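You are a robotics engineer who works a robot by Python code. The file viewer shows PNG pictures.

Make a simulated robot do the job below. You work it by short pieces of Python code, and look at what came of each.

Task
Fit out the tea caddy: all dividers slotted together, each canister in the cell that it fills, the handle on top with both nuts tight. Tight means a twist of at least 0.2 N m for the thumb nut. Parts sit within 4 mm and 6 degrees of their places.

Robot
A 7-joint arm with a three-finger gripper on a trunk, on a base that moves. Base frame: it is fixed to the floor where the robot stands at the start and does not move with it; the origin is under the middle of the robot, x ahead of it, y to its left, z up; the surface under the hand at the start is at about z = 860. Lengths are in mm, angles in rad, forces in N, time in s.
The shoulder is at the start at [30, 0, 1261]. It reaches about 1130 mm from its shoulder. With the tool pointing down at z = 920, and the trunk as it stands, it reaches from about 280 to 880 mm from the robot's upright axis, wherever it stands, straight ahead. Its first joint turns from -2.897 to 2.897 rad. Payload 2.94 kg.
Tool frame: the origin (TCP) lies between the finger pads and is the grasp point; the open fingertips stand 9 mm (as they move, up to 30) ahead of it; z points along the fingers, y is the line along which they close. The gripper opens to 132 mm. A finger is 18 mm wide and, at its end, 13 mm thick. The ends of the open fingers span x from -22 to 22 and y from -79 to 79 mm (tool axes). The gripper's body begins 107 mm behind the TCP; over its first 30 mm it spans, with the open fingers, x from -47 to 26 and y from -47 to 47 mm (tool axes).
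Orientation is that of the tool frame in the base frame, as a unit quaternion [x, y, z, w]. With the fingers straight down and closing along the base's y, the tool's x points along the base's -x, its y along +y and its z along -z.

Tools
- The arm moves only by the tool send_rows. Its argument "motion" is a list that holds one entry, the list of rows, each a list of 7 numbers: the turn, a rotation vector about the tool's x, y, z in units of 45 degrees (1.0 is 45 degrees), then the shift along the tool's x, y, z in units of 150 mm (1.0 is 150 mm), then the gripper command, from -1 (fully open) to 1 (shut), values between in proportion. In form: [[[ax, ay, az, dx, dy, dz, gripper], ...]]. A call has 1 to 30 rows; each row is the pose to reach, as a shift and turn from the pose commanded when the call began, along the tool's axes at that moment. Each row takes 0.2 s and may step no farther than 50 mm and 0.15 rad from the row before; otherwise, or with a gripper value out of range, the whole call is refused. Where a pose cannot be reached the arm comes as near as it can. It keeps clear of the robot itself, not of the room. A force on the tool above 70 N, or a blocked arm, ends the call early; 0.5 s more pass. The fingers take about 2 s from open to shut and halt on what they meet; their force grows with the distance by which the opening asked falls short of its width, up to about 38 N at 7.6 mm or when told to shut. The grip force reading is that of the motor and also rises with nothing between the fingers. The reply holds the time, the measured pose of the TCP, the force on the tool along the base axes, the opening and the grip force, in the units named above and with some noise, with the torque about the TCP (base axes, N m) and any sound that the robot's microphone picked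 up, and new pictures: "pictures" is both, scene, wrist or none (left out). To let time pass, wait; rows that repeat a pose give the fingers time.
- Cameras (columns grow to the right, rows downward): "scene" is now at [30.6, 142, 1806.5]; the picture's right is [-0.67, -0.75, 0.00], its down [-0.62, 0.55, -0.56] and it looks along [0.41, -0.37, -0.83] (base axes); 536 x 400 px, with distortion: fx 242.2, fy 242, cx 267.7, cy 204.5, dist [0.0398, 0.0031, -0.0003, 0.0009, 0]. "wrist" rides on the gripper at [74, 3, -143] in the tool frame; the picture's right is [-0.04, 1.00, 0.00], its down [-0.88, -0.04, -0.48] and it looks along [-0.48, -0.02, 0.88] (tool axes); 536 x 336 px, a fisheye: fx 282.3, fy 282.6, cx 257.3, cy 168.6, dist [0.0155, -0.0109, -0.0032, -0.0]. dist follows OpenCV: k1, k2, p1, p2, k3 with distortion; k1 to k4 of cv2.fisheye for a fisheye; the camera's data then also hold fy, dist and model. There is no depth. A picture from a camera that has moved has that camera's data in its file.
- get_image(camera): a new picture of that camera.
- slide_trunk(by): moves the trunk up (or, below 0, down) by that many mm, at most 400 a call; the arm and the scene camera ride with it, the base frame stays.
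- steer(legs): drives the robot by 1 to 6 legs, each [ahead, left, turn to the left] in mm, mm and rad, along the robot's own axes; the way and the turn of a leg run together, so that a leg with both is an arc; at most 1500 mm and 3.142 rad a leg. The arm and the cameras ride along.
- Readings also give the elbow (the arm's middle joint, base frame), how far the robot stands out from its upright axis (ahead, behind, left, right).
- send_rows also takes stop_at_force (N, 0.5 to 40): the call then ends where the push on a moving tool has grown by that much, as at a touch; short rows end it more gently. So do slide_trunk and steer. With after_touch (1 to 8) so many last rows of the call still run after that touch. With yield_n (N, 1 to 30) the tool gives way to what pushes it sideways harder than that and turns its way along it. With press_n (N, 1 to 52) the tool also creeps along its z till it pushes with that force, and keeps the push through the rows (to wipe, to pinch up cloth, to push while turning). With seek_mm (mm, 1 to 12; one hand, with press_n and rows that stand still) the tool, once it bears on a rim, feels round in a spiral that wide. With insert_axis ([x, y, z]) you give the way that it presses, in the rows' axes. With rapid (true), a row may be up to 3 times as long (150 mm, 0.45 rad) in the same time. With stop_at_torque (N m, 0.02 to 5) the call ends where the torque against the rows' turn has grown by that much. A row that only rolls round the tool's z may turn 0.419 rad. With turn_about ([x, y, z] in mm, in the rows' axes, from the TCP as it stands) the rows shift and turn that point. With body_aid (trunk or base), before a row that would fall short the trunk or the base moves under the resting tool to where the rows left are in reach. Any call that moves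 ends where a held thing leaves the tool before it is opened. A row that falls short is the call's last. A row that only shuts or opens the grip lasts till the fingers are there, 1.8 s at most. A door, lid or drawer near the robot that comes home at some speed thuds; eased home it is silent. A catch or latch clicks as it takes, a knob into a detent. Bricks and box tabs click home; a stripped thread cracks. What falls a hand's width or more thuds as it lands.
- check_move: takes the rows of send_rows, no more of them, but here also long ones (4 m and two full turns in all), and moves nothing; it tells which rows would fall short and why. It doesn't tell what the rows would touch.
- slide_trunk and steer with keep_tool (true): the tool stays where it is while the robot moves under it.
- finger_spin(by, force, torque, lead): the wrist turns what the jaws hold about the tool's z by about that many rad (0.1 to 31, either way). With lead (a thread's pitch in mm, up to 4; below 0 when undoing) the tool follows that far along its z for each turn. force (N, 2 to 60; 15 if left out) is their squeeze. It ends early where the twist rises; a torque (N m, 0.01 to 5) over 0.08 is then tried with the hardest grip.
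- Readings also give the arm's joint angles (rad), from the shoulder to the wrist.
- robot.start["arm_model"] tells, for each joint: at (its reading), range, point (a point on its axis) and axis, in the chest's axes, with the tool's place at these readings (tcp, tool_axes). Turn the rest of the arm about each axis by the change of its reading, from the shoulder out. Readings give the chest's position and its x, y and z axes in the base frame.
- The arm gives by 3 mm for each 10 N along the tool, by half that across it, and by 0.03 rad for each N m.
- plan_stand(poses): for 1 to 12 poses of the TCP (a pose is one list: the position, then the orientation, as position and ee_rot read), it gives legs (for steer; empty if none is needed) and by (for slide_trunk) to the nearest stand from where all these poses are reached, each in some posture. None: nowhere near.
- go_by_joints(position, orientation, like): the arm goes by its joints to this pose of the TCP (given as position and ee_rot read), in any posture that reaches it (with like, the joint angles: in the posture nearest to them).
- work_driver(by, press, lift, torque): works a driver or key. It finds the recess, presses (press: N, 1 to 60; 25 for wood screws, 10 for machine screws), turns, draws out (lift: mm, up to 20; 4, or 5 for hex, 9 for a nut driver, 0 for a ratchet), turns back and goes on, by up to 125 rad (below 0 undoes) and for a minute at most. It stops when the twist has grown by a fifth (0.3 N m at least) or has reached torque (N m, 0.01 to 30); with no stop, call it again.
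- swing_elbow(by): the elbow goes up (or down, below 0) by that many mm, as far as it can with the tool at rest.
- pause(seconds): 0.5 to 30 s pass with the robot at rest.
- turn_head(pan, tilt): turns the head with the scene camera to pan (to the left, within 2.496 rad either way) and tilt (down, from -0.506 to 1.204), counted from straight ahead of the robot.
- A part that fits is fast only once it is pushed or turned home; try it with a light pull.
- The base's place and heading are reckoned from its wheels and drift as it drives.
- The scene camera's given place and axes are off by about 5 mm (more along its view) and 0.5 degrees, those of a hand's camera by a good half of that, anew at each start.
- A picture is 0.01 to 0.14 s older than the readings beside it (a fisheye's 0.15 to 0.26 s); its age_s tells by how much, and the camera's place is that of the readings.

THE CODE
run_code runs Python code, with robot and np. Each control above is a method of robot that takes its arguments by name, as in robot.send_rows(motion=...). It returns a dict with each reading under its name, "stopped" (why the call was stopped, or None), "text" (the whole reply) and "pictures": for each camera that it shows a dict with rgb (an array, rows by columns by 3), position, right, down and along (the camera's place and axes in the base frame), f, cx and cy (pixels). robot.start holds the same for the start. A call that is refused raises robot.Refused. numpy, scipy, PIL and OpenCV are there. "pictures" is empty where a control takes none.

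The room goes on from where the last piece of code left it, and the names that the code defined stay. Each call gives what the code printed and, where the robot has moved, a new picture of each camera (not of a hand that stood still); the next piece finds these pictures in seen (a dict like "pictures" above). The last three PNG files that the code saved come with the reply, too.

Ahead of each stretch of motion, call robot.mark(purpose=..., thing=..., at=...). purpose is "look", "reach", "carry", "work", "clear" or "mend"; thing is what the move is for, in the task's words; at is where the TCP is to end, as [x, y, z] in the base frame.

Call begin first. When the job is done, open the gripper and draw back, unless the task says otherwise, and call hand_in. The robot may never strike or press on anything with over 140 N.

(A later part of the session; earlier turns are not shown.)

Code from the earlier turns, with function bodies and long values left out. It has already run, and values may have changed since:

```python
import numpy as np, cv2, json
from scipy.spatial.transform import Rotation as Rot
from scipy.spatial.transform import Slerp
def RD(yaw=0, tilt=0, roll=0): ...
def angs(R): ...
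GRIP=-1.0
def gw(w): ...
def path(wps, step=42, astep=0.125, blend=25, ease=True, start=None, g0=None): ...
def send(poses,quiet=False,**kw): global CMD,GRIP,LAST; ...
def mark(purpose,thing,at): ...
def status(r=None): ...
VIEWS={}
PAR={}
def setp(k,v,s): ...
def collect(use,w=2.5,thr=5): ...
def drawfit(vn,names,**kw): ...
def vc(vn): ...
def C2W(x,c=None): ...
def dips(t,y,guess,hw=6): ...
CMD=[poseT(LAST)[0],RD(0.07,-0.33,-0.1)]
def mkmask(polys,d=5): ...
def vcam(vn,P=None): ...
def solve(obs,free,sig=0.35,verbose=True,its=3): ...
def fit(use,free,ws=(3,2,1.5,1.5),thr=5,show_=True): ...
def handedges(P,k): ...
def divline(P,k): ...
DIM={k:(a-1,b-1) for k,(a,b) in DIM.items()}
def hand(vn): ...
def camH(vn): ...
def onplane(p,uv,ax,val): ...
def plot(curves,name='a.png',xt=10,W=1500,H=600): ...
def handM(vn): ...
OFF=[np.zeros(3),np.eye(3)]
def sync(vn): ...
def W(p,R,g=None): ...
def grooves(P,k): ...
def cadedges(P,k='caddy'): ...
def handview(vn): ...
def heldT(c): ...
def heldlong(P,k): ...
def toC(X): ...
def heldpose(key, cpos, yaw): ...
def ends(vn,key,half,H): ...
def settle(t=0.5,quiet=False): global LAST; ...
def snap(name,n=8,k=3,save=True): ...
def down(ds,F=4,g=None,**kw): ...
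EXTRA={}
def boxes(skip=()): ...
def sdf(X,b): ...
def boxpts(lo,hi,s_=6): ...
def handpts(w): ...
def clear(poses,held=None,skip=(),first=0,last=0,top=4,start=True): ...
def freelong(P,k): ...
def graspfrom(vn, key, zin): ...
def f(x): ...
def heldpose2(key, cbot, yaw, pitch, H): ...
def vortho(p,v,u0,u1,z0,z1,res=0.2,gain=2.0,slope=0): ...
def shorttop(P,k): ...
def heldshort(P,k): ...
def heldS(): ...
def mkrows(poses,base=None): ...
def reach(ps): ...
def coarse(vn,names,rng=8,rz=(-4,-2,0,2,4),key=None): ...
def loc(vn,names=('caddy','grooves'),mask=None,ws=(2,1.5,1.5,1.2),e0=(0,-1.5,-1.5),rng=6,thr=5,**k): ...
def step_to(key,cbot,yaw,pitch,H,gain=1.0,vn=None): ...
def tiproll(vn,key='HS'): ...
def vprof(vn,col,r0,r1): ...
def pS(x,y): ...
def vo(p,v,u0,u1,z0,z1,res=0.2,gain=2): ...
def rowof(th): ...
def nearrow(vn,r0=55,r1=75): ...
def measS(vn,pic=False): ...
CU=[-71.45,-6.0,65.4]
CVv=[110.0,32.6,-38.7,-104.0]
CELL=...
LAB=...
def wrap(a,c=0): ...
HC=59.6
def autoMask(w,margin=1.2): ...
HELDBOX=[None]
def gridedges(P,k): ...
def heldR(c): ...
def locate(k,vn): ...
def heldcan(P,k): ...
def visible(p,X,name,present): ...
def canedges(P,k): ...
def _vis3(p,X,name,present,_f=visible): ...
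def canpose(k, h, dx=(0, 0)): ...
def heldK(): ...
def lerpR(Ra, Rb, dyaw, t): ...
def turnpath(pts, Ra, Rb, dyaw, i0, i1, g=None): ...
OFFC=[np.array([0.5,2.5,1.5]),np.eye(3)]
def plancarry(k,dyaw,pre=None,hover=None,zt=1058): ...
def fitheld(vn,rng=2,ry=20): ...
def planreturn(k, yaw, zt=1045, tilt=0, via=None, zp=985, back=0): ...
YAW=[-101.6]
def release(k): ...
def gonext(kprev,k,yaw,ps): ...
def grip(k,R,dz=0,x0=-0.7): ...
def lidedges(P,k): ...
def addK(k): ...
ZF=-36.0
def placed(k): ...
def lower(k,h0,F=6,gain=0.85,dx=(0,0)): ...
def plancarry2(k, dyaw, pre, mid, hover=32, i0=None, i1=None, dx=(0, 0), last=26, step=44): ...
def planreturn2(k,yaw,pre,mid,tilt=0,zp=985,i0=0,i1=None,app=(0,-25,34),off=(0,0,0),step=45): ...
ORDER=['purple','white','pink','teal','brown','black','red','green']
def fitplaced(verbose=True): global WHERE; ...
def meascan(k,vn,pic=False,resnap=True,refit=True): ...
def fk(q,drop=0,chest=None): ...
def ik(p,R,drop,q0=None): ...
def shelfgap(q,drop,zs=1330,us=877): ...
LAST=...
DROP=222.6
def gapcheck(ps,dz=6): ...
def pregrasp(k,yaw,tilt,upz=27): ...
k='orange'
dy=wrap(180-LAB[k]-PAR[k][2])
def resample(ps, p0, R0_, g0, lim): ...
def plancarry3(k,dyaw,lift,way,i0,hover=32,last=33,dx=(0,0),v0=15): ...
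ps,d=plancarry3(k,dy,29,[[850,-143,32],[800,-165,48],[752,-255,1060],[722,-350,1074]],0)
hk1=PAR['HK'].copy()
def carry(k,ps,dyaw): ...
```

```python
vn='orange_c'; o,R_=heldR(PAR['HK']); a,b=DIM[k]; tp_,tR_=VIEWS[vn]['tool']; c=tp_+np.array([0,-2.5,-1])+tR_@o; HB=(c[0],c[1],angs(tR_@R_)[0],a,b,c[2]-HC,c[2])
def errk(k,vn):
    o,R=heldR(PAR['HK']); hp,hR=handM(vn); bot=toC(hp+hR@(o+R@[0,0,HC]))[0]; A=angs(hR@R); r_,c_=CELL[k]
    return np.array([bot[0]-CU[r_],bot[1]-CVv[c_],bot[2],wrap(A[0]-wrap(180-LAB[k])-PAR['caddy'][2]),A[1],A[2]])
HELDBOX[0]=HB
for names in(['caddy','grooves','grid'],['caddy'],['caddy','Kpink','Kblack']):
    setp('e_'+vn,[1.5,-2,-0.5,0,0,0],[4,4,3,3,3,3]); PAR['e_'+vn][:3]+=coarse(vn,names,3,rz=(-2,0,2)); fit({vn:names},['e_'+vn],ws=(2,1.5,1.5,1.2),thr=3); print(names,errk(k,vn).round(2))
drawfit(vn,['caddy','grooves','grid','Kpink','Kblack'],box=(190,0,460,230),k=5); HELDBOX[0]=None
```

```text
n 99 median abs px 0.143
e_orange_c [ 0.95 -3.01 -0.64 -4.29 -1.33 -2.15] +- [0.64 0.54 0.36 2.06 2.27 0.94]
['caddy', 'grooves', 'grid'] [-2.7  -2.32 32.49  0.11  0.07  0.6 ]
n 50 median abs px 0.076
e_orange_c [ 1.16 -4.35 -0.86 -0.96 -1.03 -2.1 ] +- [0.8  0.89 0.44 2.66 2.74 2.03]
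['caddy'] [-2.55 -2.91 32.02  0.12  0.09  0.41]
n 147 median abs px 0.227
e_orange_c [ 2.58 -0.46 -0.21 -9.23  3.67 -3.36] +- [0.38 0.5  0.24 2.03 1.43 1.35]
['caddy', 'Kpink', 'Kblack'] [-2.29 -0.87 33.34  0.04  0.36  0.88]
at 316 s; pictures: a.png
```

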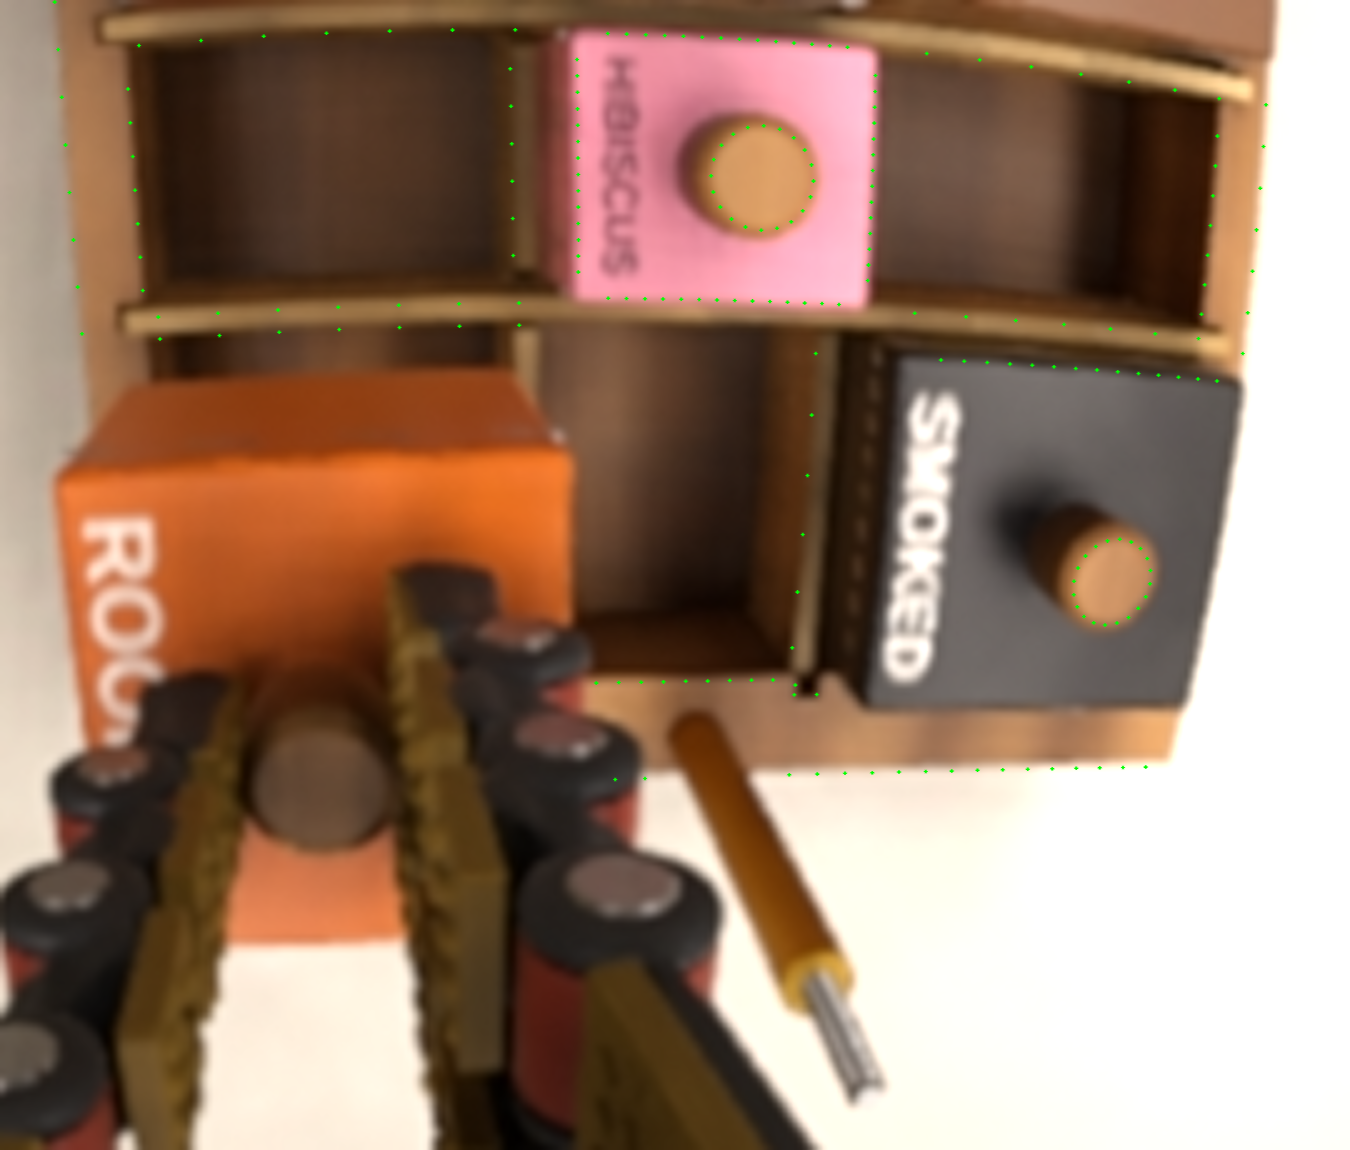

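```python
NK={}; PAR['HK'][:]=0.5*PAR['HK']+0.5*hk1
err=meascan(k,'orange_c',False,resnap=False,refit=False)
tp,tR,_=W(*canpose(k,11)); tp[:2]=CMD[0][:2]+0.9*(tp[:2]-CMD[0][:2])
send([((tp+CMD[0])/2+np.r_[(tp-CMD[0])[:2]*.4,0],tR,GRIP),(tp,tR,GRIP)]); settle(quiet=True)
err=meascan(k,'orange_d',True,refit=False)
```

```text
n 99 median abs px 0.121
e_orange_c [ 0.41 -2.28 -1.04 -7.14 -3.29 -1.81] +- [0.85 0.66 0.46 2.55 3.03 1.03]
orange off cell du,dv [-2.72 -2.34] bottom over rim 32.3 yaw,tilts [ 0.21 -0.18  0.53]
hand [ 564.41 -576.92 1032.29] [-89.77   1.82  -0.07] cmd-hand [3.67 4.49 1.14] [ 0.29  0.32 -0.29]
t 316.5 pos [ 568.  -573.7 1012.2] ang [-89.98   1.02  -0.38] F [-0.  -0.4 -1.1] M [-0.04 -0.01  0.02] w 19.1 gf 37.3 stop None
   > joints allow a turn about the tool's z of: [2.269, -3.665]
n 91 median abs px 0.111
e_orange_d [-0.16 -1.19 -0.96 -4.71 -3.84 -4.5 ] +- [0.73 0.57 0.4  2.34 2.78 1.  ]
orange off cell du,dv [ 0.76 -0.14] bottom over rim 11.7 yaw,tilts [-0.27 -0.09 -0.01]
hand [ 568.03 -575.57 1011.68] [-90.25   1.29  -0.16] cmd-hand [2.76 4.49 0.43] [ 0.29  0.41 -0.02]
Traceback (most recent call last):
  File "code143", line 5, in <module>
    err=meascan(k,'orange_d',True,refit=False)
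  File "code126", line 38, in meascan
    a_=drawfit(vn,names,gain=1.3,ret=True,k=2); b_=drawfit('H'+vn,['HK'],gain=1.3,ret=True,k=2); m=(np.abs(b_.astype(int)-[0,255,0]).sum(2)<120); a_[m]=[255,0,0]; Image.fromarray(a_).save('w.png')
                                                   ~~~~~~~^^^^^^^^^^^^^^^^^^^^^^^^^^^^^^^^^^^^^
  File "code13", line 83, in drawfit
    p=vcam(vn); L=[]
  File "code17", line 14, in vcam
    P=P or PAR; q=corr(VIEWS[vn],P['mount'],P.get('e_'+vn)); s_=1+P['fs'][0]*1e-3; q['f']=q['f']*s_; q['fy']=q['fy']*s_; q['cx']=q['cx']+P['fs'][1]; q['cy']=q['cy']+P['fs'][2]; return q
                       ~~~~~^^^^
KeyError: 'Horange_d'
at 317 s; pictures: scene, wrist
```

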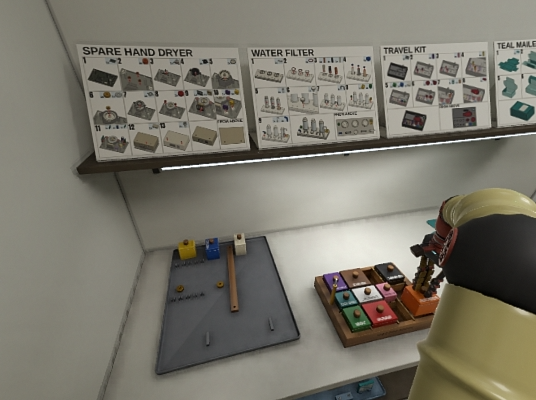

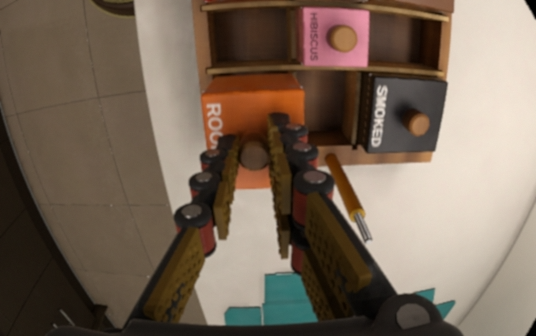

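```python
HELDBOX[0]=None; hb=lower(k,11.7,gain=0.7)
def planfar(k,yaw,tilt,pre,mid,upz=24,i0=0):
    pc=CMD[0].copy(); Ra=CMD[1].copy(); p,R=pregrasp(k,yaw,tilt,upz); tp=p+[-2,0,2.5]
    dirv=np.array([np.cos(np.radians(yaw)),np.sin(np.radians(yaw)),0])
    pts=[pc+np.array(q) for q in pre]+[np.array(m,float) for m in mid]+[tp-dirv*170+[0,-20,10],tp-dirv*70+[0,0,1],tp]
    wp=turnpath(pts,Ra,R,yaw-YAW[0],i0,len(pts)-2); wp=[(p,R,gw(32 if i<=i0 else 38)) for i,(p,R,g) in enumerate(wp)]
    ps=path(wp,step=45,astep=0.138,blend=18,g0=gw(32))
    ps=resample(ps,pc,Ra,gw(32),lambda x,s:min(50,14+0.2*np.linalg.norm(x-tp)))
    off=OFF[0].copy(); OFF[0]=np.array([0,0,2.5]); clear(ps,first=1,top=5); OFF[0]=off; gapcheck(ps[-9:],2); return ps
if hb<-32:
    placed(k); YAW[0]=angs(CMD[1])[0]; ps=planfar('blue',1,8,[[0,0,34],[6,10,58]],[[712,-375,1026],[745,-290,1024]]); reach(ps); print(np.array([p[0] for p in ps]).round())
```

```text
t 320.0 pos [ 569.3 -574.2  964.2] ang [-90.23   0.93  -0.31] F [ 0.9 -0.1 -0.6] M [-0.02 -0.04 -0.02] w 19.1 gf 37.6 stop stopped in row 8: the force on the tool changed by as much as was asked; the commanded pose now lies on the row's line, as far along as the tool got
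   > joints allow a turn about the tool's z of: [2.269, -3.665]
   > stopped in row 8: the force on the tool changed by as much as was asked; the commanded pose now lies on the row's line, as far along as the tool got
bottom now about -36.4 over rim (floor -36.0)
rows 24 closest: [((13.2, 1), ('hand', 'orange knob')), ((13.3, 23), ('hand', 'blue knob')), ((18.0, 19), ('hand', 'shelf')), ((27.6, 23), ('hand', 'blue')), ((32.0, 1), ('hand', 'orange'))]
shelf gap, q4, err: [(46, np.float64(1.28), np.float64(0.0)), (40, np.float64(1.23), np.float64(0.0)), (28, np.float64(1.14), np.float64(0.0)), (19, np.float64(1.03), np.float64(0.0)), (20, np.float64(0.92), np.float64(0.0)), (17, np.float64(0.81), np.float64(0.0)), (17, np.float64(0.71), np.float64(0.0)), (20, np.float64(0.61), np.float64(0.0)), (23, np.float64(0.51), np.float64(0.0))]
every row is in reach
[[ 570. -574.  987.]
 [ 580. -559. 1019.]
 [ 603. -526. 1023.]
 [ 628. -492. 1024.]
 [ 652. -457. 1024.]
 [ 677. -423. 1025.]
 [ 702. -389. 1026.]
 [ 721. -351. 1025.]
 [ 737. -312. 1024.]
 [ 750. -272. 1022.]
 [ 762. -231. 1019.]
 [ 775. -191. 1015.]
 [ 787. -150. 1011.]
 [ 799. -110. 1007.]
 [ 811.  -69. 1003.]
 [ 823.  -29. 1000.]
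 [ 836.   11.  996.]
 [ 862.   35.  992.]
 [ 898.   47.  989.]
 [ 930.   52.  986.]
 [ 957.   56.  985.]
 [ 979.   57.  984.]
 [ 997.   57.  984.]
 [1012.   57.  984.]]
at 320 s; pictures: scene, wrist
```

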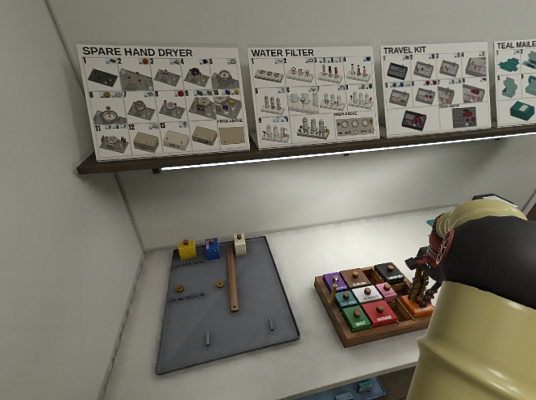

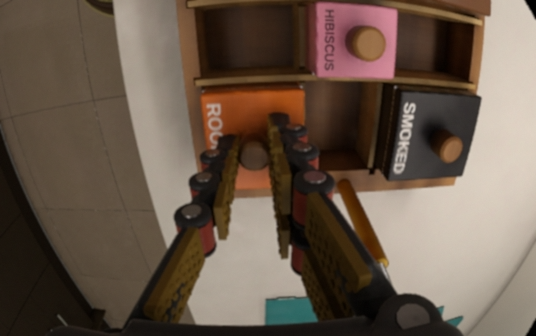

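```python
gonext('orange','blue',1,ps); status(); print(shelfgap(LAST['joint angles'],DROP))
```

```text
t 326.7 pos [1006.5   60.9  980.5] ang [ 1.09  7.5  -0.07] F [-0.3  0.3 -0.7] M [ 0.01 -0.04 -0.01] w 37.9 gf 0.1 stop None
   > joints allow a turn about the tool's z of: [2.618, -3.142]
n 165 median abs px 0.364
e_blue_a [ 2.55 -0.96 -3.16  2.72 -1.38  6.37] +- [0.37 0.5  0.24 1.66 1.9  1.02]
blue [1016.97   56.23    0.49] moved in fit [ 0.03 -1.02 -0.53]
hand [1009.35   60.73  977.86] [1.43 7.58 0.09] cmd-hand [ 2.25 -3.54  5.78] [-0.08 -0.42 -0.44]
q [-0.033, 0.894, 0.143, 0.644, -0.03, 1.326, 0.239] elbow [ 565.  -46. 1257.] trunk [-103.0, 437.0] base [123.1, -181.7, 0.006]
(np.float64(17.40824677349167), array([ 965.72681465,   55.3185935 , 1249.63099026]))
at 327 s; pictures: scene, wrist, a.png
```

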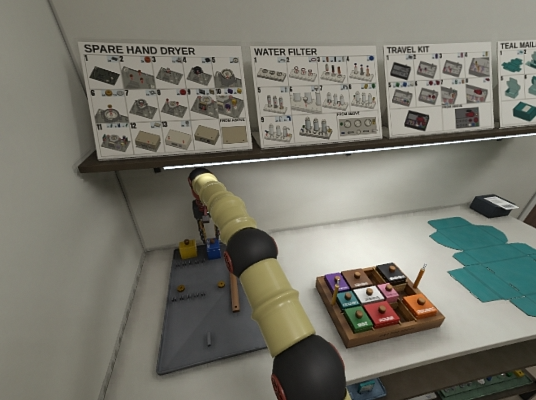

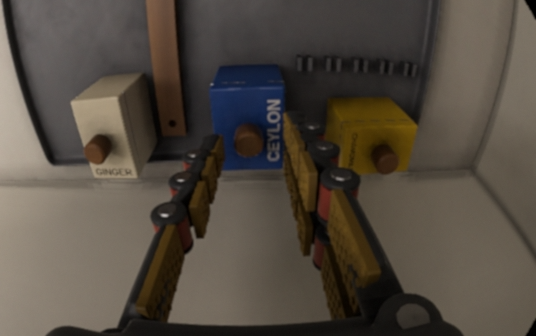

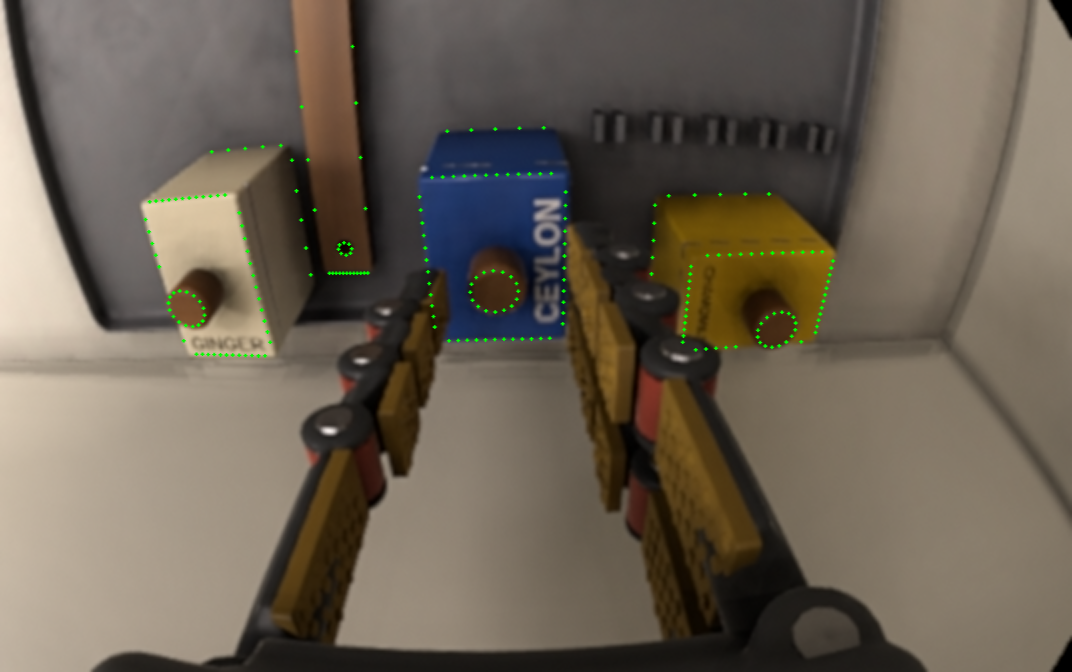

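```python
k='blue'; PAR[k][:3]=[1016.95,57.0,0.9]; grip(k,RD(1,8),dz=-0.5); drawfit('H'+k+'_b',['HK'],k=2)
dy=wrap(180-LAB[k]-PAR[k][2]); print(dy)
ps,d=plancarry3(k,dy,28,[[900,45,30],[830,10,40],[770,-130,1030],[738,-290,1072],[715,-420,1076],[660,-520,1076]],0,v0=12,dx=(0,1)); gapcheck(ps[:13],4); reach(ps)
print(np.array([p[0] for p in ps]).round())
```

```text
t 330.0 pos [1010.2   57.7  959. ] ang [ 1.23  8.   -0.49] F [-0.1  0.5 -0.2] M [ 0.   -0.02  0.  ] w 19.2 gf 38.9 stop None
   > mean force: [0.07, 0.3, 0.17]
   > joints allow a turn about the tool's z of: [2.618, -3.142]
n 51 median abs px 0.176
HK [ 0.14  0.29 33.5   0.92  0.12 -0.2 ] +- [0.11 0.14 0.32 0.29 0.31 0.13]
89.10000000000002
rows 27 closest: [((9.2, 26), ('held', 'pink')), ((10.0, 26), ('held', 'black')), ((10.0, 26), ('held', 'orange')), ((10.8, 26), ('held', 'post R')), ((12.7, 7), ('hand', 'shelf')), ((16.9, 25), ('held', 'pink knob'))]
shelf gap, q4, err: [(34, np.float64(0.53), np.float64(0.0)), (23, np.float64(0.51), np.float64(0.0)), (19, np.float64(0.53), np.float64(0.0)), (16, np.float64(0.62), np.float64(0.0)), (14, np.float64(0.7), np.float64(0.0)), (14, np.float64(0.79), np.float64(0.0)), (16, np.float64(0.88), np.float64(0.0)), (17, np.float64(0.98), np.float64(0.0)), (19, np.float64(1.07), np.float64(0.0)), (30, np.float64(1.18), np.float64(0.0)), (48, np.float64(1.28), np.float64(0.0)), (58, np.float64(1.34), np.float64(0.0)), (68, np.float64(1.38), np.float64(0.0))]
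every row is in reach
[[1015.   53.  973.]
 [1015.   53.  986.]
 [1011.   53.  990.]
 [ 998.   52.  990.]
 [ 983.   51.  990.]
 [ 965.   50.  991.]
 [ 944.   48.  991.]
 [ 919.   45.  992.]
 [ 891.   39.  994.]
 [ 860.   25.  998.]
 [ 828.    2. 1003.]
 [ 810.  -36. 1011.]
 [ 793.  -75. 1019.]
 [ 777. -115. 1027.]
 [ 765. -155. 1037.]
 [ 757. -196. 1047.]
 [ 748. -238. 1058.]
 [ 740. -279. 1069.]
 [ 732. -321. 1073.]
 [ 725. -364. 1074.]
 [ 717. -407. 1076.]
 [ 701. -446. 1076.]
 [ 680. -484. 1076.]
 [ 659. -523. 1075.]
 [ 641. -562. 1070.]
 [ 634. -577. 1051.]
 [ 634. -577. 1035.]]
at 330 s; pictures: scene, wrist, a.png
```

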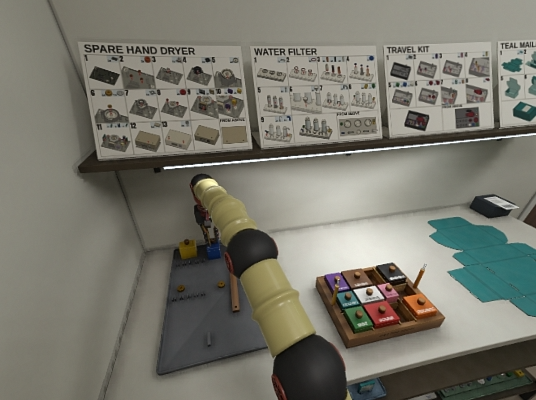

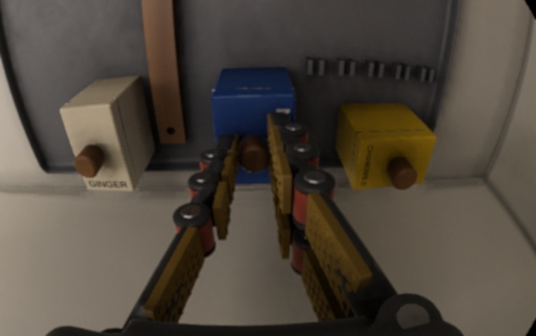

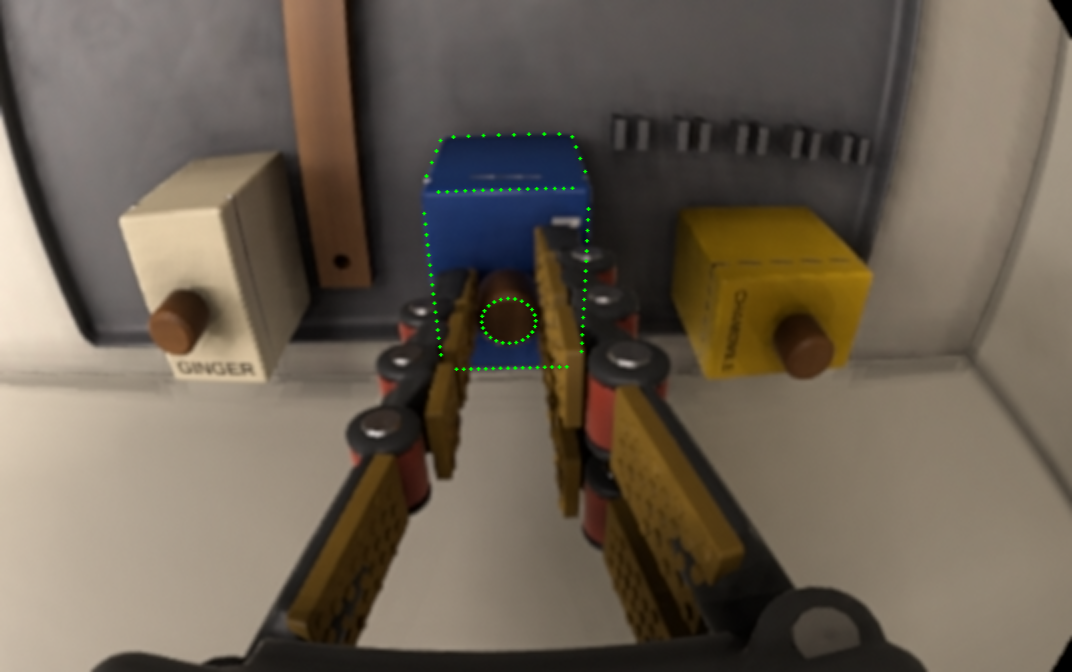

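```python
ps,d=plancarry3(k,dy,28,[[900,45,30],[830,10,40],[770,-130,1030],[738,-290,1072],[715,-420,1076],[660,-520,1076]],0,v0=12,dx=(0,2))
end=ps[-1][0]; ps=ps[:20]+resample(ps[20:],*ps[19],lambda x,s:min(50,12+0.4*np.linalg.norm(x-end))); print(len(ps)); clear(ps,heldK(),first=3)
clear([W(*canpose(k,h),gw(32)) for h in(30,10,-10,-36)],start=False)
hk1=PAR['HK'].copy(); ORDER.append(k)
if reach(ps): err=carry(k,ps,dy); print(hk1.round(2))
```

```text
rows 27 closest: [((8.5, 26), ('held', 'pink')), ((10.0, 26), ('held', 'black')), ((10.0, 26), ('held', 'orange')), ((11.8, 26), ('held', 'post R')), ((12.7, 7), ('hand', 'shelf')), ((16.1, 25), ('held', 'pink knob'))]
28
rows 28 closest: [((8.5, 27), ('held', 'pink')), ((10.0, 27), ('held', 'black')), ((10.0, 27), ('held', 'orange')), ((11.8, 27), ('held', 'post R'))]
rows 4 closest: [((4.3, 2), ('hand', 'black')), ((5.1, 2), ('hand', 'orange')), ((9.4, 2), ('hand', 'post R')), ((19.9, 2), ('hand', 'orange knob'))]
every row is in reach
t 336.7 pos [ 631.6 -573.4 1034.6] ang [91.26  7.78  0.43] F [-0.3 -0.2 -0.5] M [ 0.   -0.01  0.  ] w 19.2 gf 38.0 stop None
   > joints allow a turn about the tool's z of: [5.411, -0.524]
n 50 median abs px 0.388
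HK [ 0.23  0.29 33.01  0.27 -0.55 -0.2 ] +- [0.09 0.13 0.26 0.33 0.24 0.17]
n 65 median abs px 0.099
e_blue_c [ 1.36  1.09 -1.15  4.41  5.51 -0.29] +- [1.27 0.78 0.48 3.24 4.14 1.07]
blue off cell du,dv [-2.54  8.25] bottom over rim 32.3 yaw,tilts [0.87 0.23 1.29]
hand [ 632.31 -572.31 1033.64] [91.13  8.03  0.75] cmd-hand [ 1.34 -3.55  1.75] [-0.22 -0.62 -0.13]
HK [ 0.23  0.29 33.01  0.27 -0.55 -0.2 ]
[ 0.14  0.29 33.5   0.92  0.12 -0.2 ]
at 337 s; pictures: scene, wrist, w.png
```

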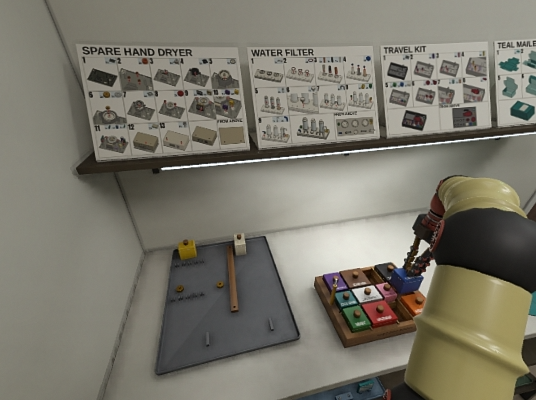

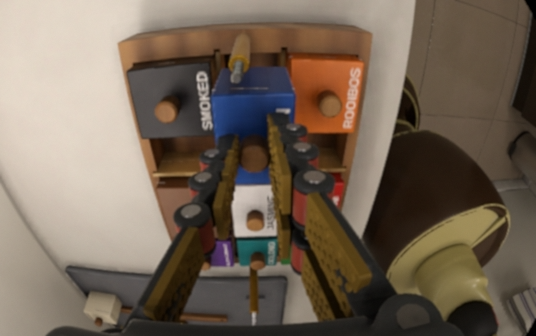

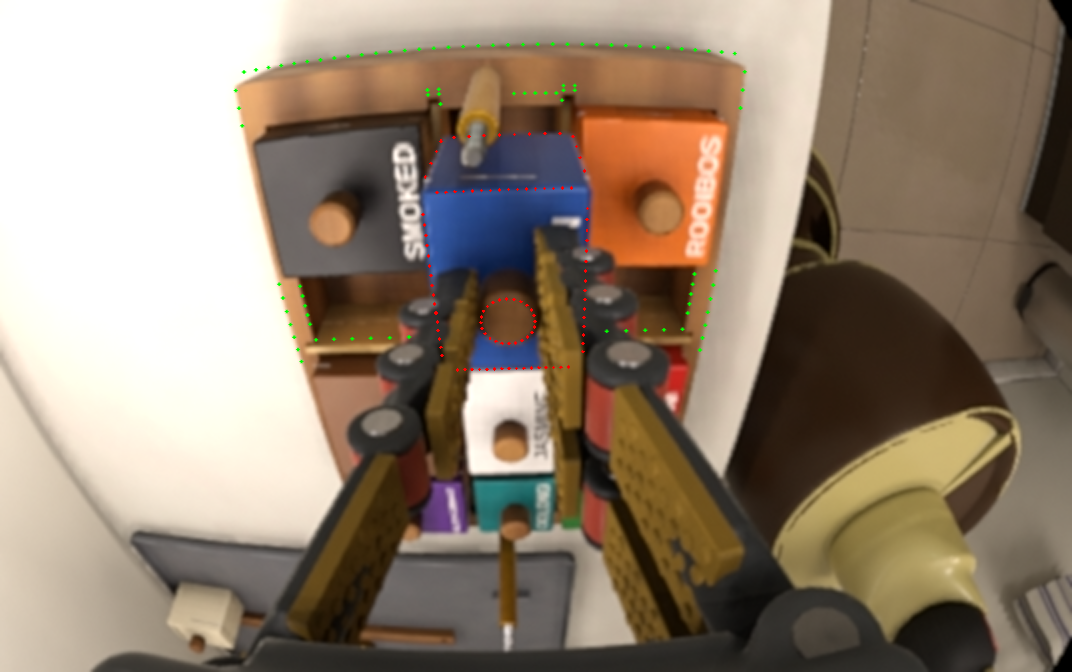

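```python
PAR['HK'][:]=0.5*PAR['HK']+0.5*hk1
def refit(k,vn,e0s,names=('caddy','grooves','grid'),box=None,kk=2,sig=(4,4,3,4,4,4)):
    o,R_=heldR(PAR['HK']); a,b=DIM[k]; tp_,tR_=VIEWS[vn]['tool']; c=tp_+np.array([0,-2.5,-1])+tR_@o; HELDBOX[0]=(c[0],c[1],angs(tR_@R_)[0],a,b,c[2]-HC,c[2]); best=None
    for e0 in e0s:
        setp('e_'+vn,np.r_[e0,0,0,0],list(sig))
        for w in(3,2,1.5,1.2): obs=collect({vn:list(names)},w,4); solve(obs,['e_'+vn],verbose=False)
        n=sum(len(o[2]) for o in collect({vn:list(names)},0.9,4)); print(e0,n,PAR['e_'+vn].round(2),errk(k,vn).round(2))
        if best is None or n>best[0]: best=(n,PAR['e_'+vn].copy())
    PAR['e_'+vn][:]=best[1]; sync(vn); drawfit(vn,list(names),box=box,k=kk); HELDBOX[0]=None; return errk(k,vn)
err=refit(k,'blue_c',[(1,-1,-1),(1,-3,-1),(1,-5,-1),(1,-7,-1)],box=(100,10,400,220),kk=4)
```

```text
(1, -1, -1) 73 [-0.56 -4.13 -1.13  3.52 -1.64  1.54] [-2.73  2.91 31.96  0.61  0.17  0.55]
(1, -3, -1) 75 [-0.53 -4.25 -1.16  3.83 -1.34  1.12] [-2.72  2.86 31.96  0.58  0.19  0.56]
(1, -5, -1) 75 [-0.51 -4.34 -1.19  4.08 -1.2   0.97] [-2.72  2.83 31.95  0.57  0.2   0.57]
(1, -7, -1) 38 [-0.67 -8.49 -1.    2.44 -1.39  0.24] [-2.78 -1.68 31.98  0.53  0.11  0.56]
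hand [ 631.16 -577.73 1033.59] [91.26  7.99  0.35] cmd-hand [2.49 1.86 1.8 ] [-0.18 -0.23 -0.21]
at 337 s; pictures: a.png
```

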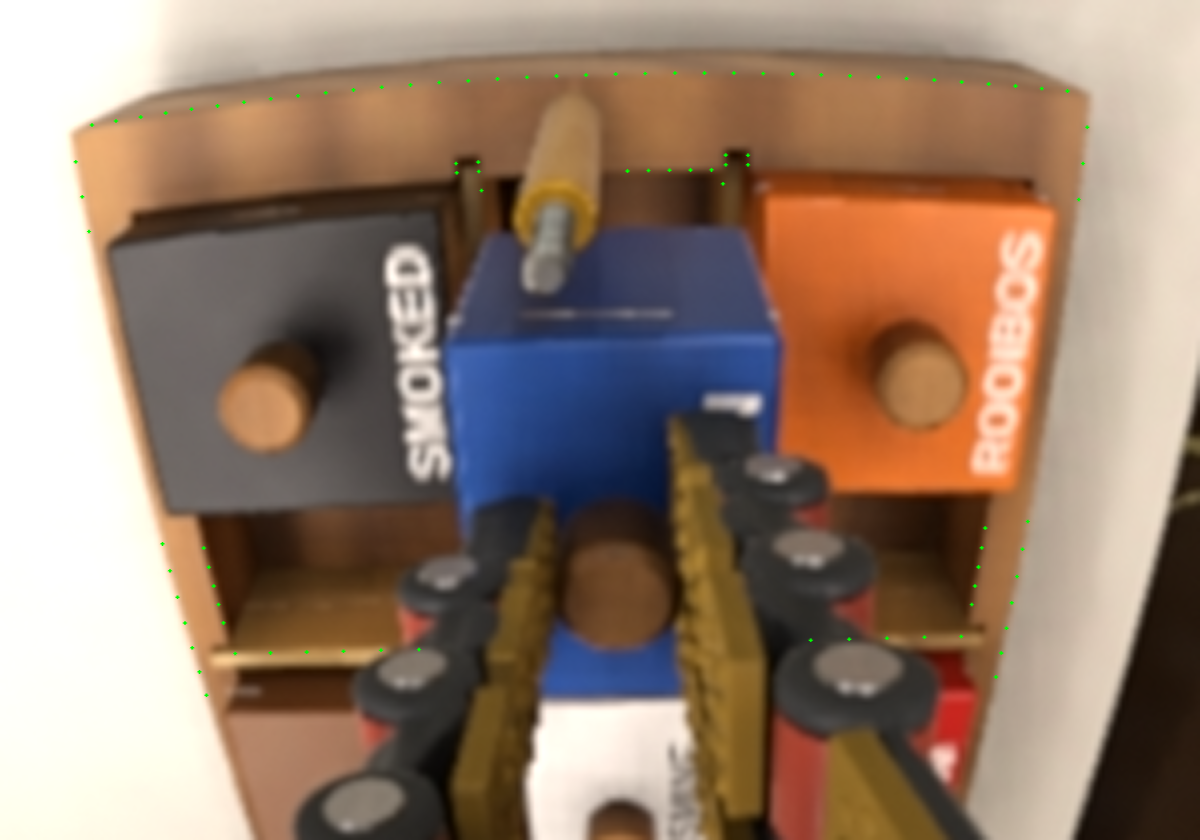

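```python
def step2(k,h=11,g=0.9):
    tp,tR,_=W(*canpose(k,h)); tp[:2]=CMD[0][:2]+g*(tp[:2]-CMD[0][:2])
    send([(np.r_[tp[:2],CMD[0][2]-5],tR,GRIP),(np.r_[tp[:2],tp[2]+5],tR,GRIP),(tp,tR,GRIP)]); settle(quiet=True)
    vn=k+'_d'; snap(vn,save=False); VIEWS[vn]['mask']=autoMask(VIEWS[vn]['w']); e=PAR['e_'+k+'_c'][:3]
    return refit(k,vn,[tuple(e+d) for d in([0,0,0],[0,2,0],[0,-2,0])],kk=2)
err=step2(k)
```

```text
t 338.2 pos [ 634.6 -576.6 1014.3] ang [90.72  7.92 -0.09] F [ 0.6 -0.6 -0.6] M [-0.02  0.02 -0.02] w 19.2 gf 38.3 stop None
   > joints allow a turn about the tool's z of: [5.411, -0.524]
(np.float64(-0.528697873368926), np.float64(-4.254403121346486), np.float64(-1.158850503429002)) 74 [ 0.4  -3.66 -1.44  1.28  0.43 -0.04] [ 0.08  0.15 12.14 -0.02  0.19  0.15]
(np.float64(-0.528697873368926), np.float64(-2.2544031213464857), np.float64(-1.158850503429002)) 74 [ 0.39 -3.62 -1.42  1.14  0.37  0.02] [ 0.08  0.16 12.14 -0.02  0.18  0.14]
(np.float64(-0.528697873368926), np.float64(-6.254403121346486), np.float64(-1.158850503429002)) 74 [ 0.41 -3.7  -1.46  1.45  0.46 -0.07] [ 0.08  0.15 12.13 -0.02  0.2   0.15]
hand [ 633.24 -580.45 1013.78] [90.72  7.99 -0.07] cmd-hand [2.   2.27 0.68] [-0.38 -0.38 -0.2 ]
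at 339 s; pictures: scene, wrist, a.png
```

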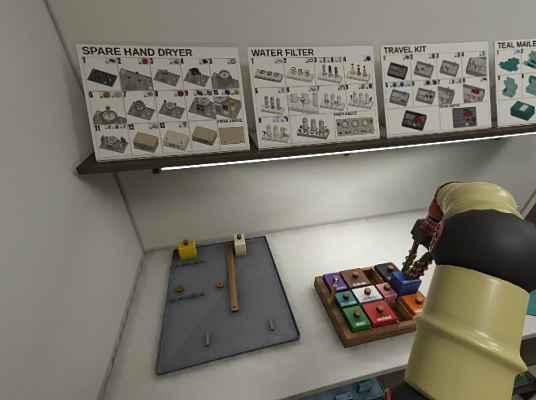

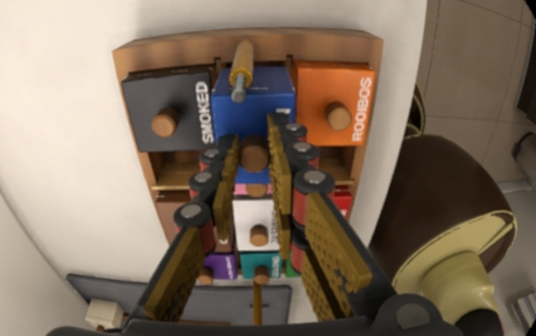

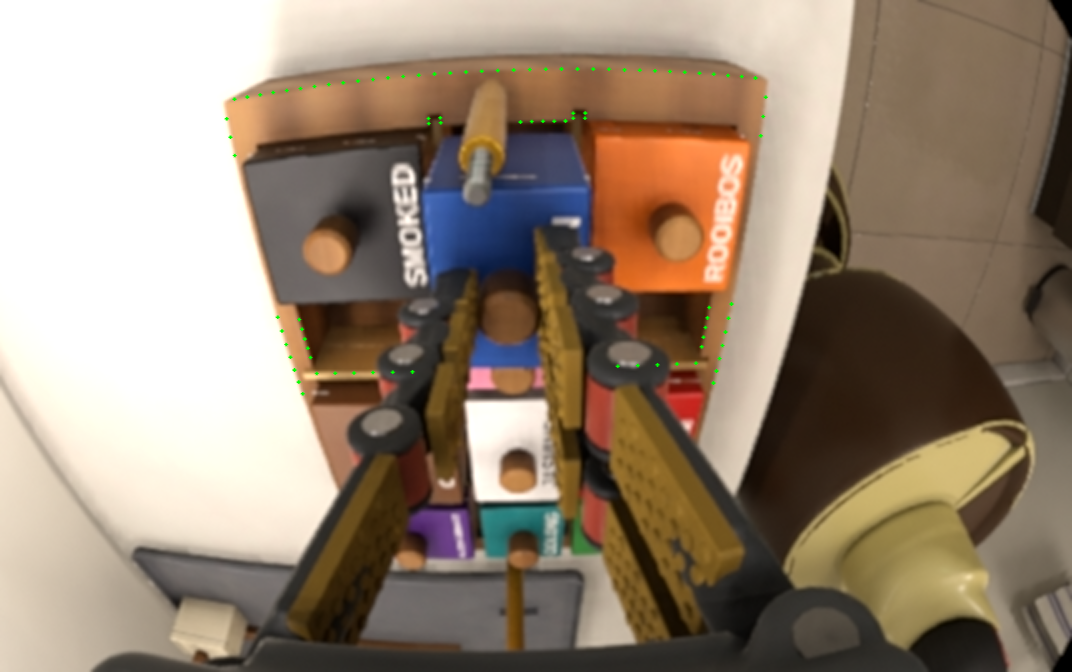

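```python
hb=lower(k,err[2],gain=0.5)
if hb<-32:
    placed(k); YAW[0]=angs(CMD[1])[0]; ps=planfar('yellow',3.4,19,[[0,2,34],[8,24,60]],[[712,-385,1028],[742,-290,1026]],upz=22,i0=1); reach(ps); print(np.array([p[0] for p in ps]).round())
```

```text
t 341.6 pos [ 634.5 -576.9  966.6] ang [90.82  7.29 -0.32] F [ 0.4 -0.6  0. ] M [-0.02 -0.08  0.  ] w 19.2 gf 37.9 stop stopped in row 8: the force on the tool changed by as much as was asked; the commanded pose now lies on the row's line, as far along as the tool got
   > joints allow a turn about the tool's z of: [5.411, -0.524]
   > stopped in row 8: the force on the tool changed by as much as was asked; the commanded pose now lies on the row's line, as far along as the tool got
bottom now about -36.4 over rim (floor -36.0)
rows 25 closest: [((12.3, 1), ('hand', 'blue knob')), ((13.3, 24), ('hand', 'yellow knob')), ((25.5, 24), ('hand', 'yellow')), ((28.3, 1), ('hand', 'pink knob')), ((28.6, 1), ('hand', 'post R'))]
shelf gap, q4, err: [(74, np.float64(1.32), np.float64(0.0)), (71, np.float64(1.26), np.float64(0.0)), (57, np.float64(1.17), np.float64(0.0)), (41, np.float64(1.06), np.float64(0.0)), (33, np.float64(0.94), np.float64(0.0)), (33, np.float64(0.84), np.float64(0.0)), (33, np.float64(0.74), np.float64(0.0)), (33, np.float64(0.65), np.float64(0.0)), (34, np.float64(0.56), np.float64(0.0))]
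every row is in reach
[[ 635. -575.  990.]
 [ 643. -553. 1022.]
 [ 658. -515. 1027.]
 [ 675. -474. 1027.]
 [ 692. -434. 1028.]
 [ 708. -394. 1028.]
 [ 722. -353. 1027.]
 [ 735. -311. 1026.]
 [ 747. -270. 1024.]
 [ 759. -228. 1021.]
 [ 770. -186. 1018.]
 [ 781. -144. 1015.]
 [ 792. -102. 1012.]
 [ 804.  -60. 1009.]
 [ 815.  -19. 1006.]
 [ 826.   23. 1003.]
 [ 837.   65.  999.]
 [ 849.  107.  996.]
 [ 875.  133.  993.]
 [ 911.  146.  989.]
 [ 943.  154.  987.]
 [ 970.  158.  985.]
 [ 992.  160.  985.]
 [1010.  161.  985.]
 [1025.  162.  984.]]
at 342 s; pictures: scene, wrist
```

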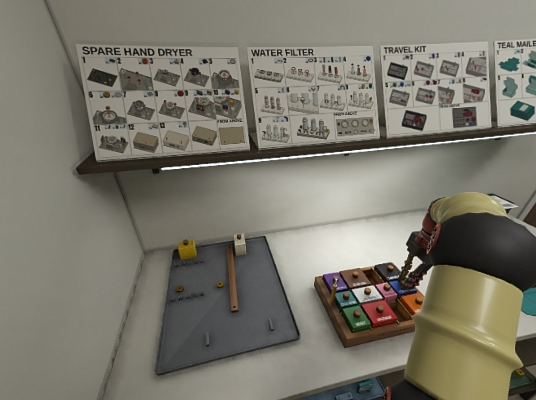

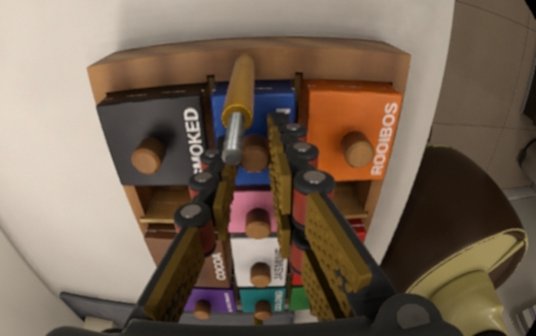

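```python
ps=planfar('yellow',3.4,17,[[0,2,34],[8,24,60]],[[712,-385,1028],[742,-290,1026]],upz=26,i0=1)
if reach(ps): gonext('blue','yellow',3.4,ps); status(); print(shelfgap(LAST['joint angles'],DROP))
```

```text
rows 25 closest: [((12.3, 1), ('hand', 'blue knob')), ((16.0, 24), ('hand', 'yellow knob')), ((26.4, 21), ('hand', 'shelf')), ((28.3, 1), ('hand', 'pink knob')), ((28.6, 1), ('hand', 'post R'))]
shelf gap, q4, err: [(65, np.float64(1.3), np.float64(0.0)), (61, np.float64(1.24), np.float64(0.0)), (47, np.float64(1.14), np.float64(0.0)), (31, np.float64(1.02), np.float64(0.0)), (26, np.float64(0.9), np.float64(0.0)), (27, np.float64(0.79), np.float64(0.0)), (27, np.float64(0.69), np.float64(0.0)), (28, np.float64(0.58), np.float64(0.0)), (28, np.float64(0.48), np.float64(0.0))]
every row is in reach
t 348.1 pos [1021.2  164.6  991.5] ang [ 3.2  16.85 -0.04] F [0.3 0.7 0.4] M [0.   0.   0.03] w 37.8 gf 0.0 stop None
   > joints allow a turn about the tool's z of: [2.618, -3.316]
n 95 median abs px 0.231
e_yellow_a [ 0.12  0.32 -4.72 -5.61 -3.56  6.1 ] +- [0.59 0.59 0.69 2.67 2.24 1.8 ]
yellow [1034.87  162.36    3.29] moved in fit [ 0.15  0.07 -0.11]
hand [1024.9   166.38  987.66] [ 3.88 17.15 -0.41] cmd-hand [ 0.82 -4.51  0.32] [ 0.38  0.17 -0.36]
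q [-0.161, 0.929, 0.117, 0.613, -0.099, 1.197, 0.344] elbow [ 551.    3. 1250.] trunk [-103.0, 437.0] base [123.1, -181.7, 0.006]
(np.float64(19.43802719800715), array([ 938.75583751,  155.01021051, 1250.5619728 ]))
at 349 s; pictures: scene, wrist, a.png
```

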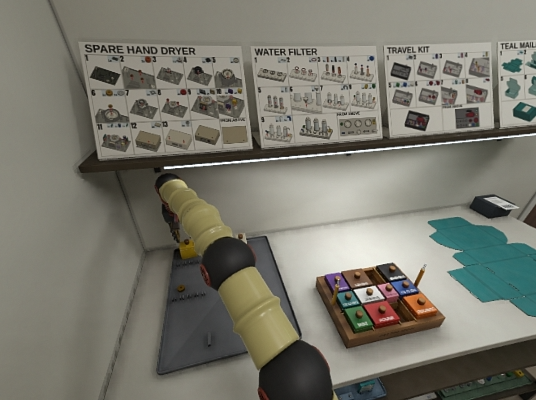

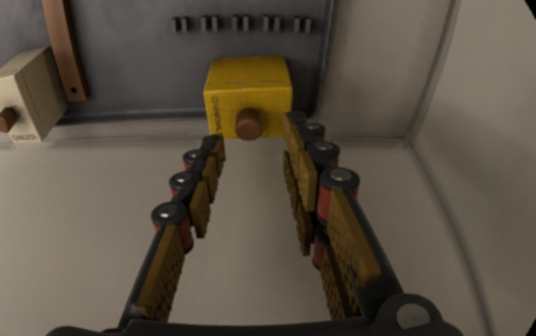

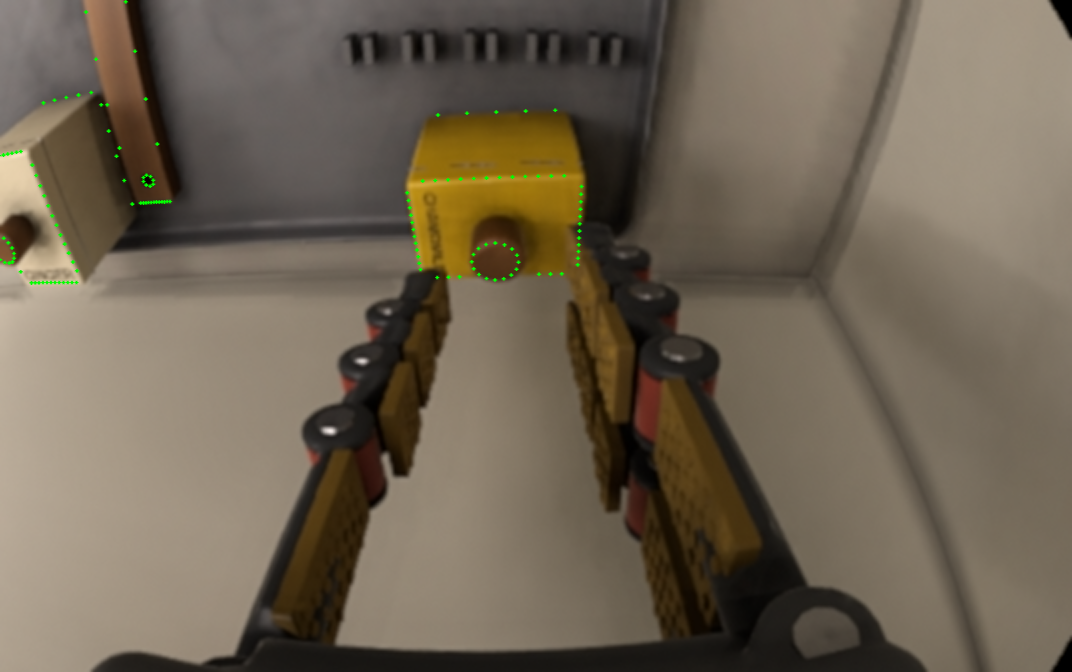

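```python
k='yellow'; grip(k,RD(3.4,17),dz=-0.8); drawfit('H'+k+'_b',['HK'],k=2)
dy=wrap(180-LAB[k]-PAR[k][2]); print(dy)
EXTRA['rack far']=(980,155,0,16,120,860,876); EXTRA['rack near']=(812,155,0,16,120,860,876)
ps,d=plancarry3(k,dy,35,[[920,135,38],[835,80,50],[770,-120,1045],[738,-290,1078],[712,-395,1080],[640,-465,1078]],0,v0=11)
end=ps[-1][0]; ps=ps[:20]+resample(ps[20:],*ps[19],lambda x,s:min(50,12+0.4*np.linalg.norm(x-end))); gapcheck(ps[:13],1); reach(ps)
print(len(ps),np.array([p[0] for p in ps]).round()); clear([W(*canpose(k,h),gw(32)) for h in(30,10,-10,-36)],start=False)
```

```text
t 351.1 pos [1026.   159.2  960.5] ang [ 2.83 16.72  0.12] F [-0.4 -0.3  2.8] M [-0.07  0.01  0.  ] w 19.7 gf 38.0 stop None
   > mean force: [-0.01, 0.16, 0.82]
   > joints allow a turn about the tool's z of: [2.618, -3.316]
n 52 median abs px 0.462
HK [ 1.62  0.06 36.68 -2.4   0.36  0.54] +- [0.18 0.12 0.5  0.45 0.25 0.23]
-93.28556253835251
rows 30 closest: [((9.9, 29), ('held', 'orange')), ((9.9, 29), ('held', 'red')), ((10.0, 29), ('held', 'pink')), ((12.4, 29), ('held', 'blue')), ((12.4, 29), ('held', 'white')), ((19.3, 6), ('hand', 'shelf'))]
shelf gap, q4, err: [(42, np.float64(0.5), np.float64(0.0)), (26, np.float64(0.47), np.float64(0.0)), (21, np.float64(0.49), np.float64(0.0)), (21, np.float64(0.57), np.float64(0.0)), (20, np.float64(0.66), np.float64(0.0)), (20, np.float64(0.74), np.float64(0.0)), (20, np.float64(0.83), np.float64(0.0)), (19, np.float64(0.91), np.float64(0.0)), (25, np.float64(1.01), np.float64(0.0)), (36, np.float64(1.1), np.float64(0.0)), (54, np.float64(1.19), np.float64(0.0)), (73, np.float64(1.28), np.float64(0.0)), (84, np.float64(1.34), np.float64(0.0))]
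every row is in reach
31 [[1028.  157.  972.]
 [1028.  157.  988.]
 [1024.  157.  993.]
 [1013.  155.  994.]
 [ 999.  152.  994.]
 [ 984.  148.  994.]
 [ 966.  145.  995.]
 [ 944.  139.  996.]
 [ 920.  133.  997.]
 [ 894.  118. 1000.]
 [ 865.   99. 1004.]
 [ 838.   73. 1009.]
 [ 821.   38. 1016.]
 [ 809.   -1. 1023.]
 [ 796.  -40. 1030.]
 [ 783.  -79. 1037.]
 [ 772. -117. 1045.]
 [ 763. -157. 1052.]
 [ 756. -197. 1060.]
 [ 748. -237. 1068.]
 [ 741. -275. 1074.]
 [ 732. -312. 1078.]
 [ 723. -350. 1079.]
 [ 711. -387. 1080.]
 [ 688. -417. 1079.]
 [ 660. -445. 1078.]
 [ 629. -468. 1077.]
 [ 599. -484. 1073.]
 [ 578. -494. 1066.]
 [ 568. -499. 1051.]
 [ 568. -499. 1038.]]
rows 4 closest: [((9.1, 2), ('hand', 'red')), ((9.7, 2), ('hand', 'pink')), ((13.6, 2), ('hand', 'white')), ((15.9, 2), ('hand', 'orange'))]
at 351 s; pictures: scene, wrist, a.png
```

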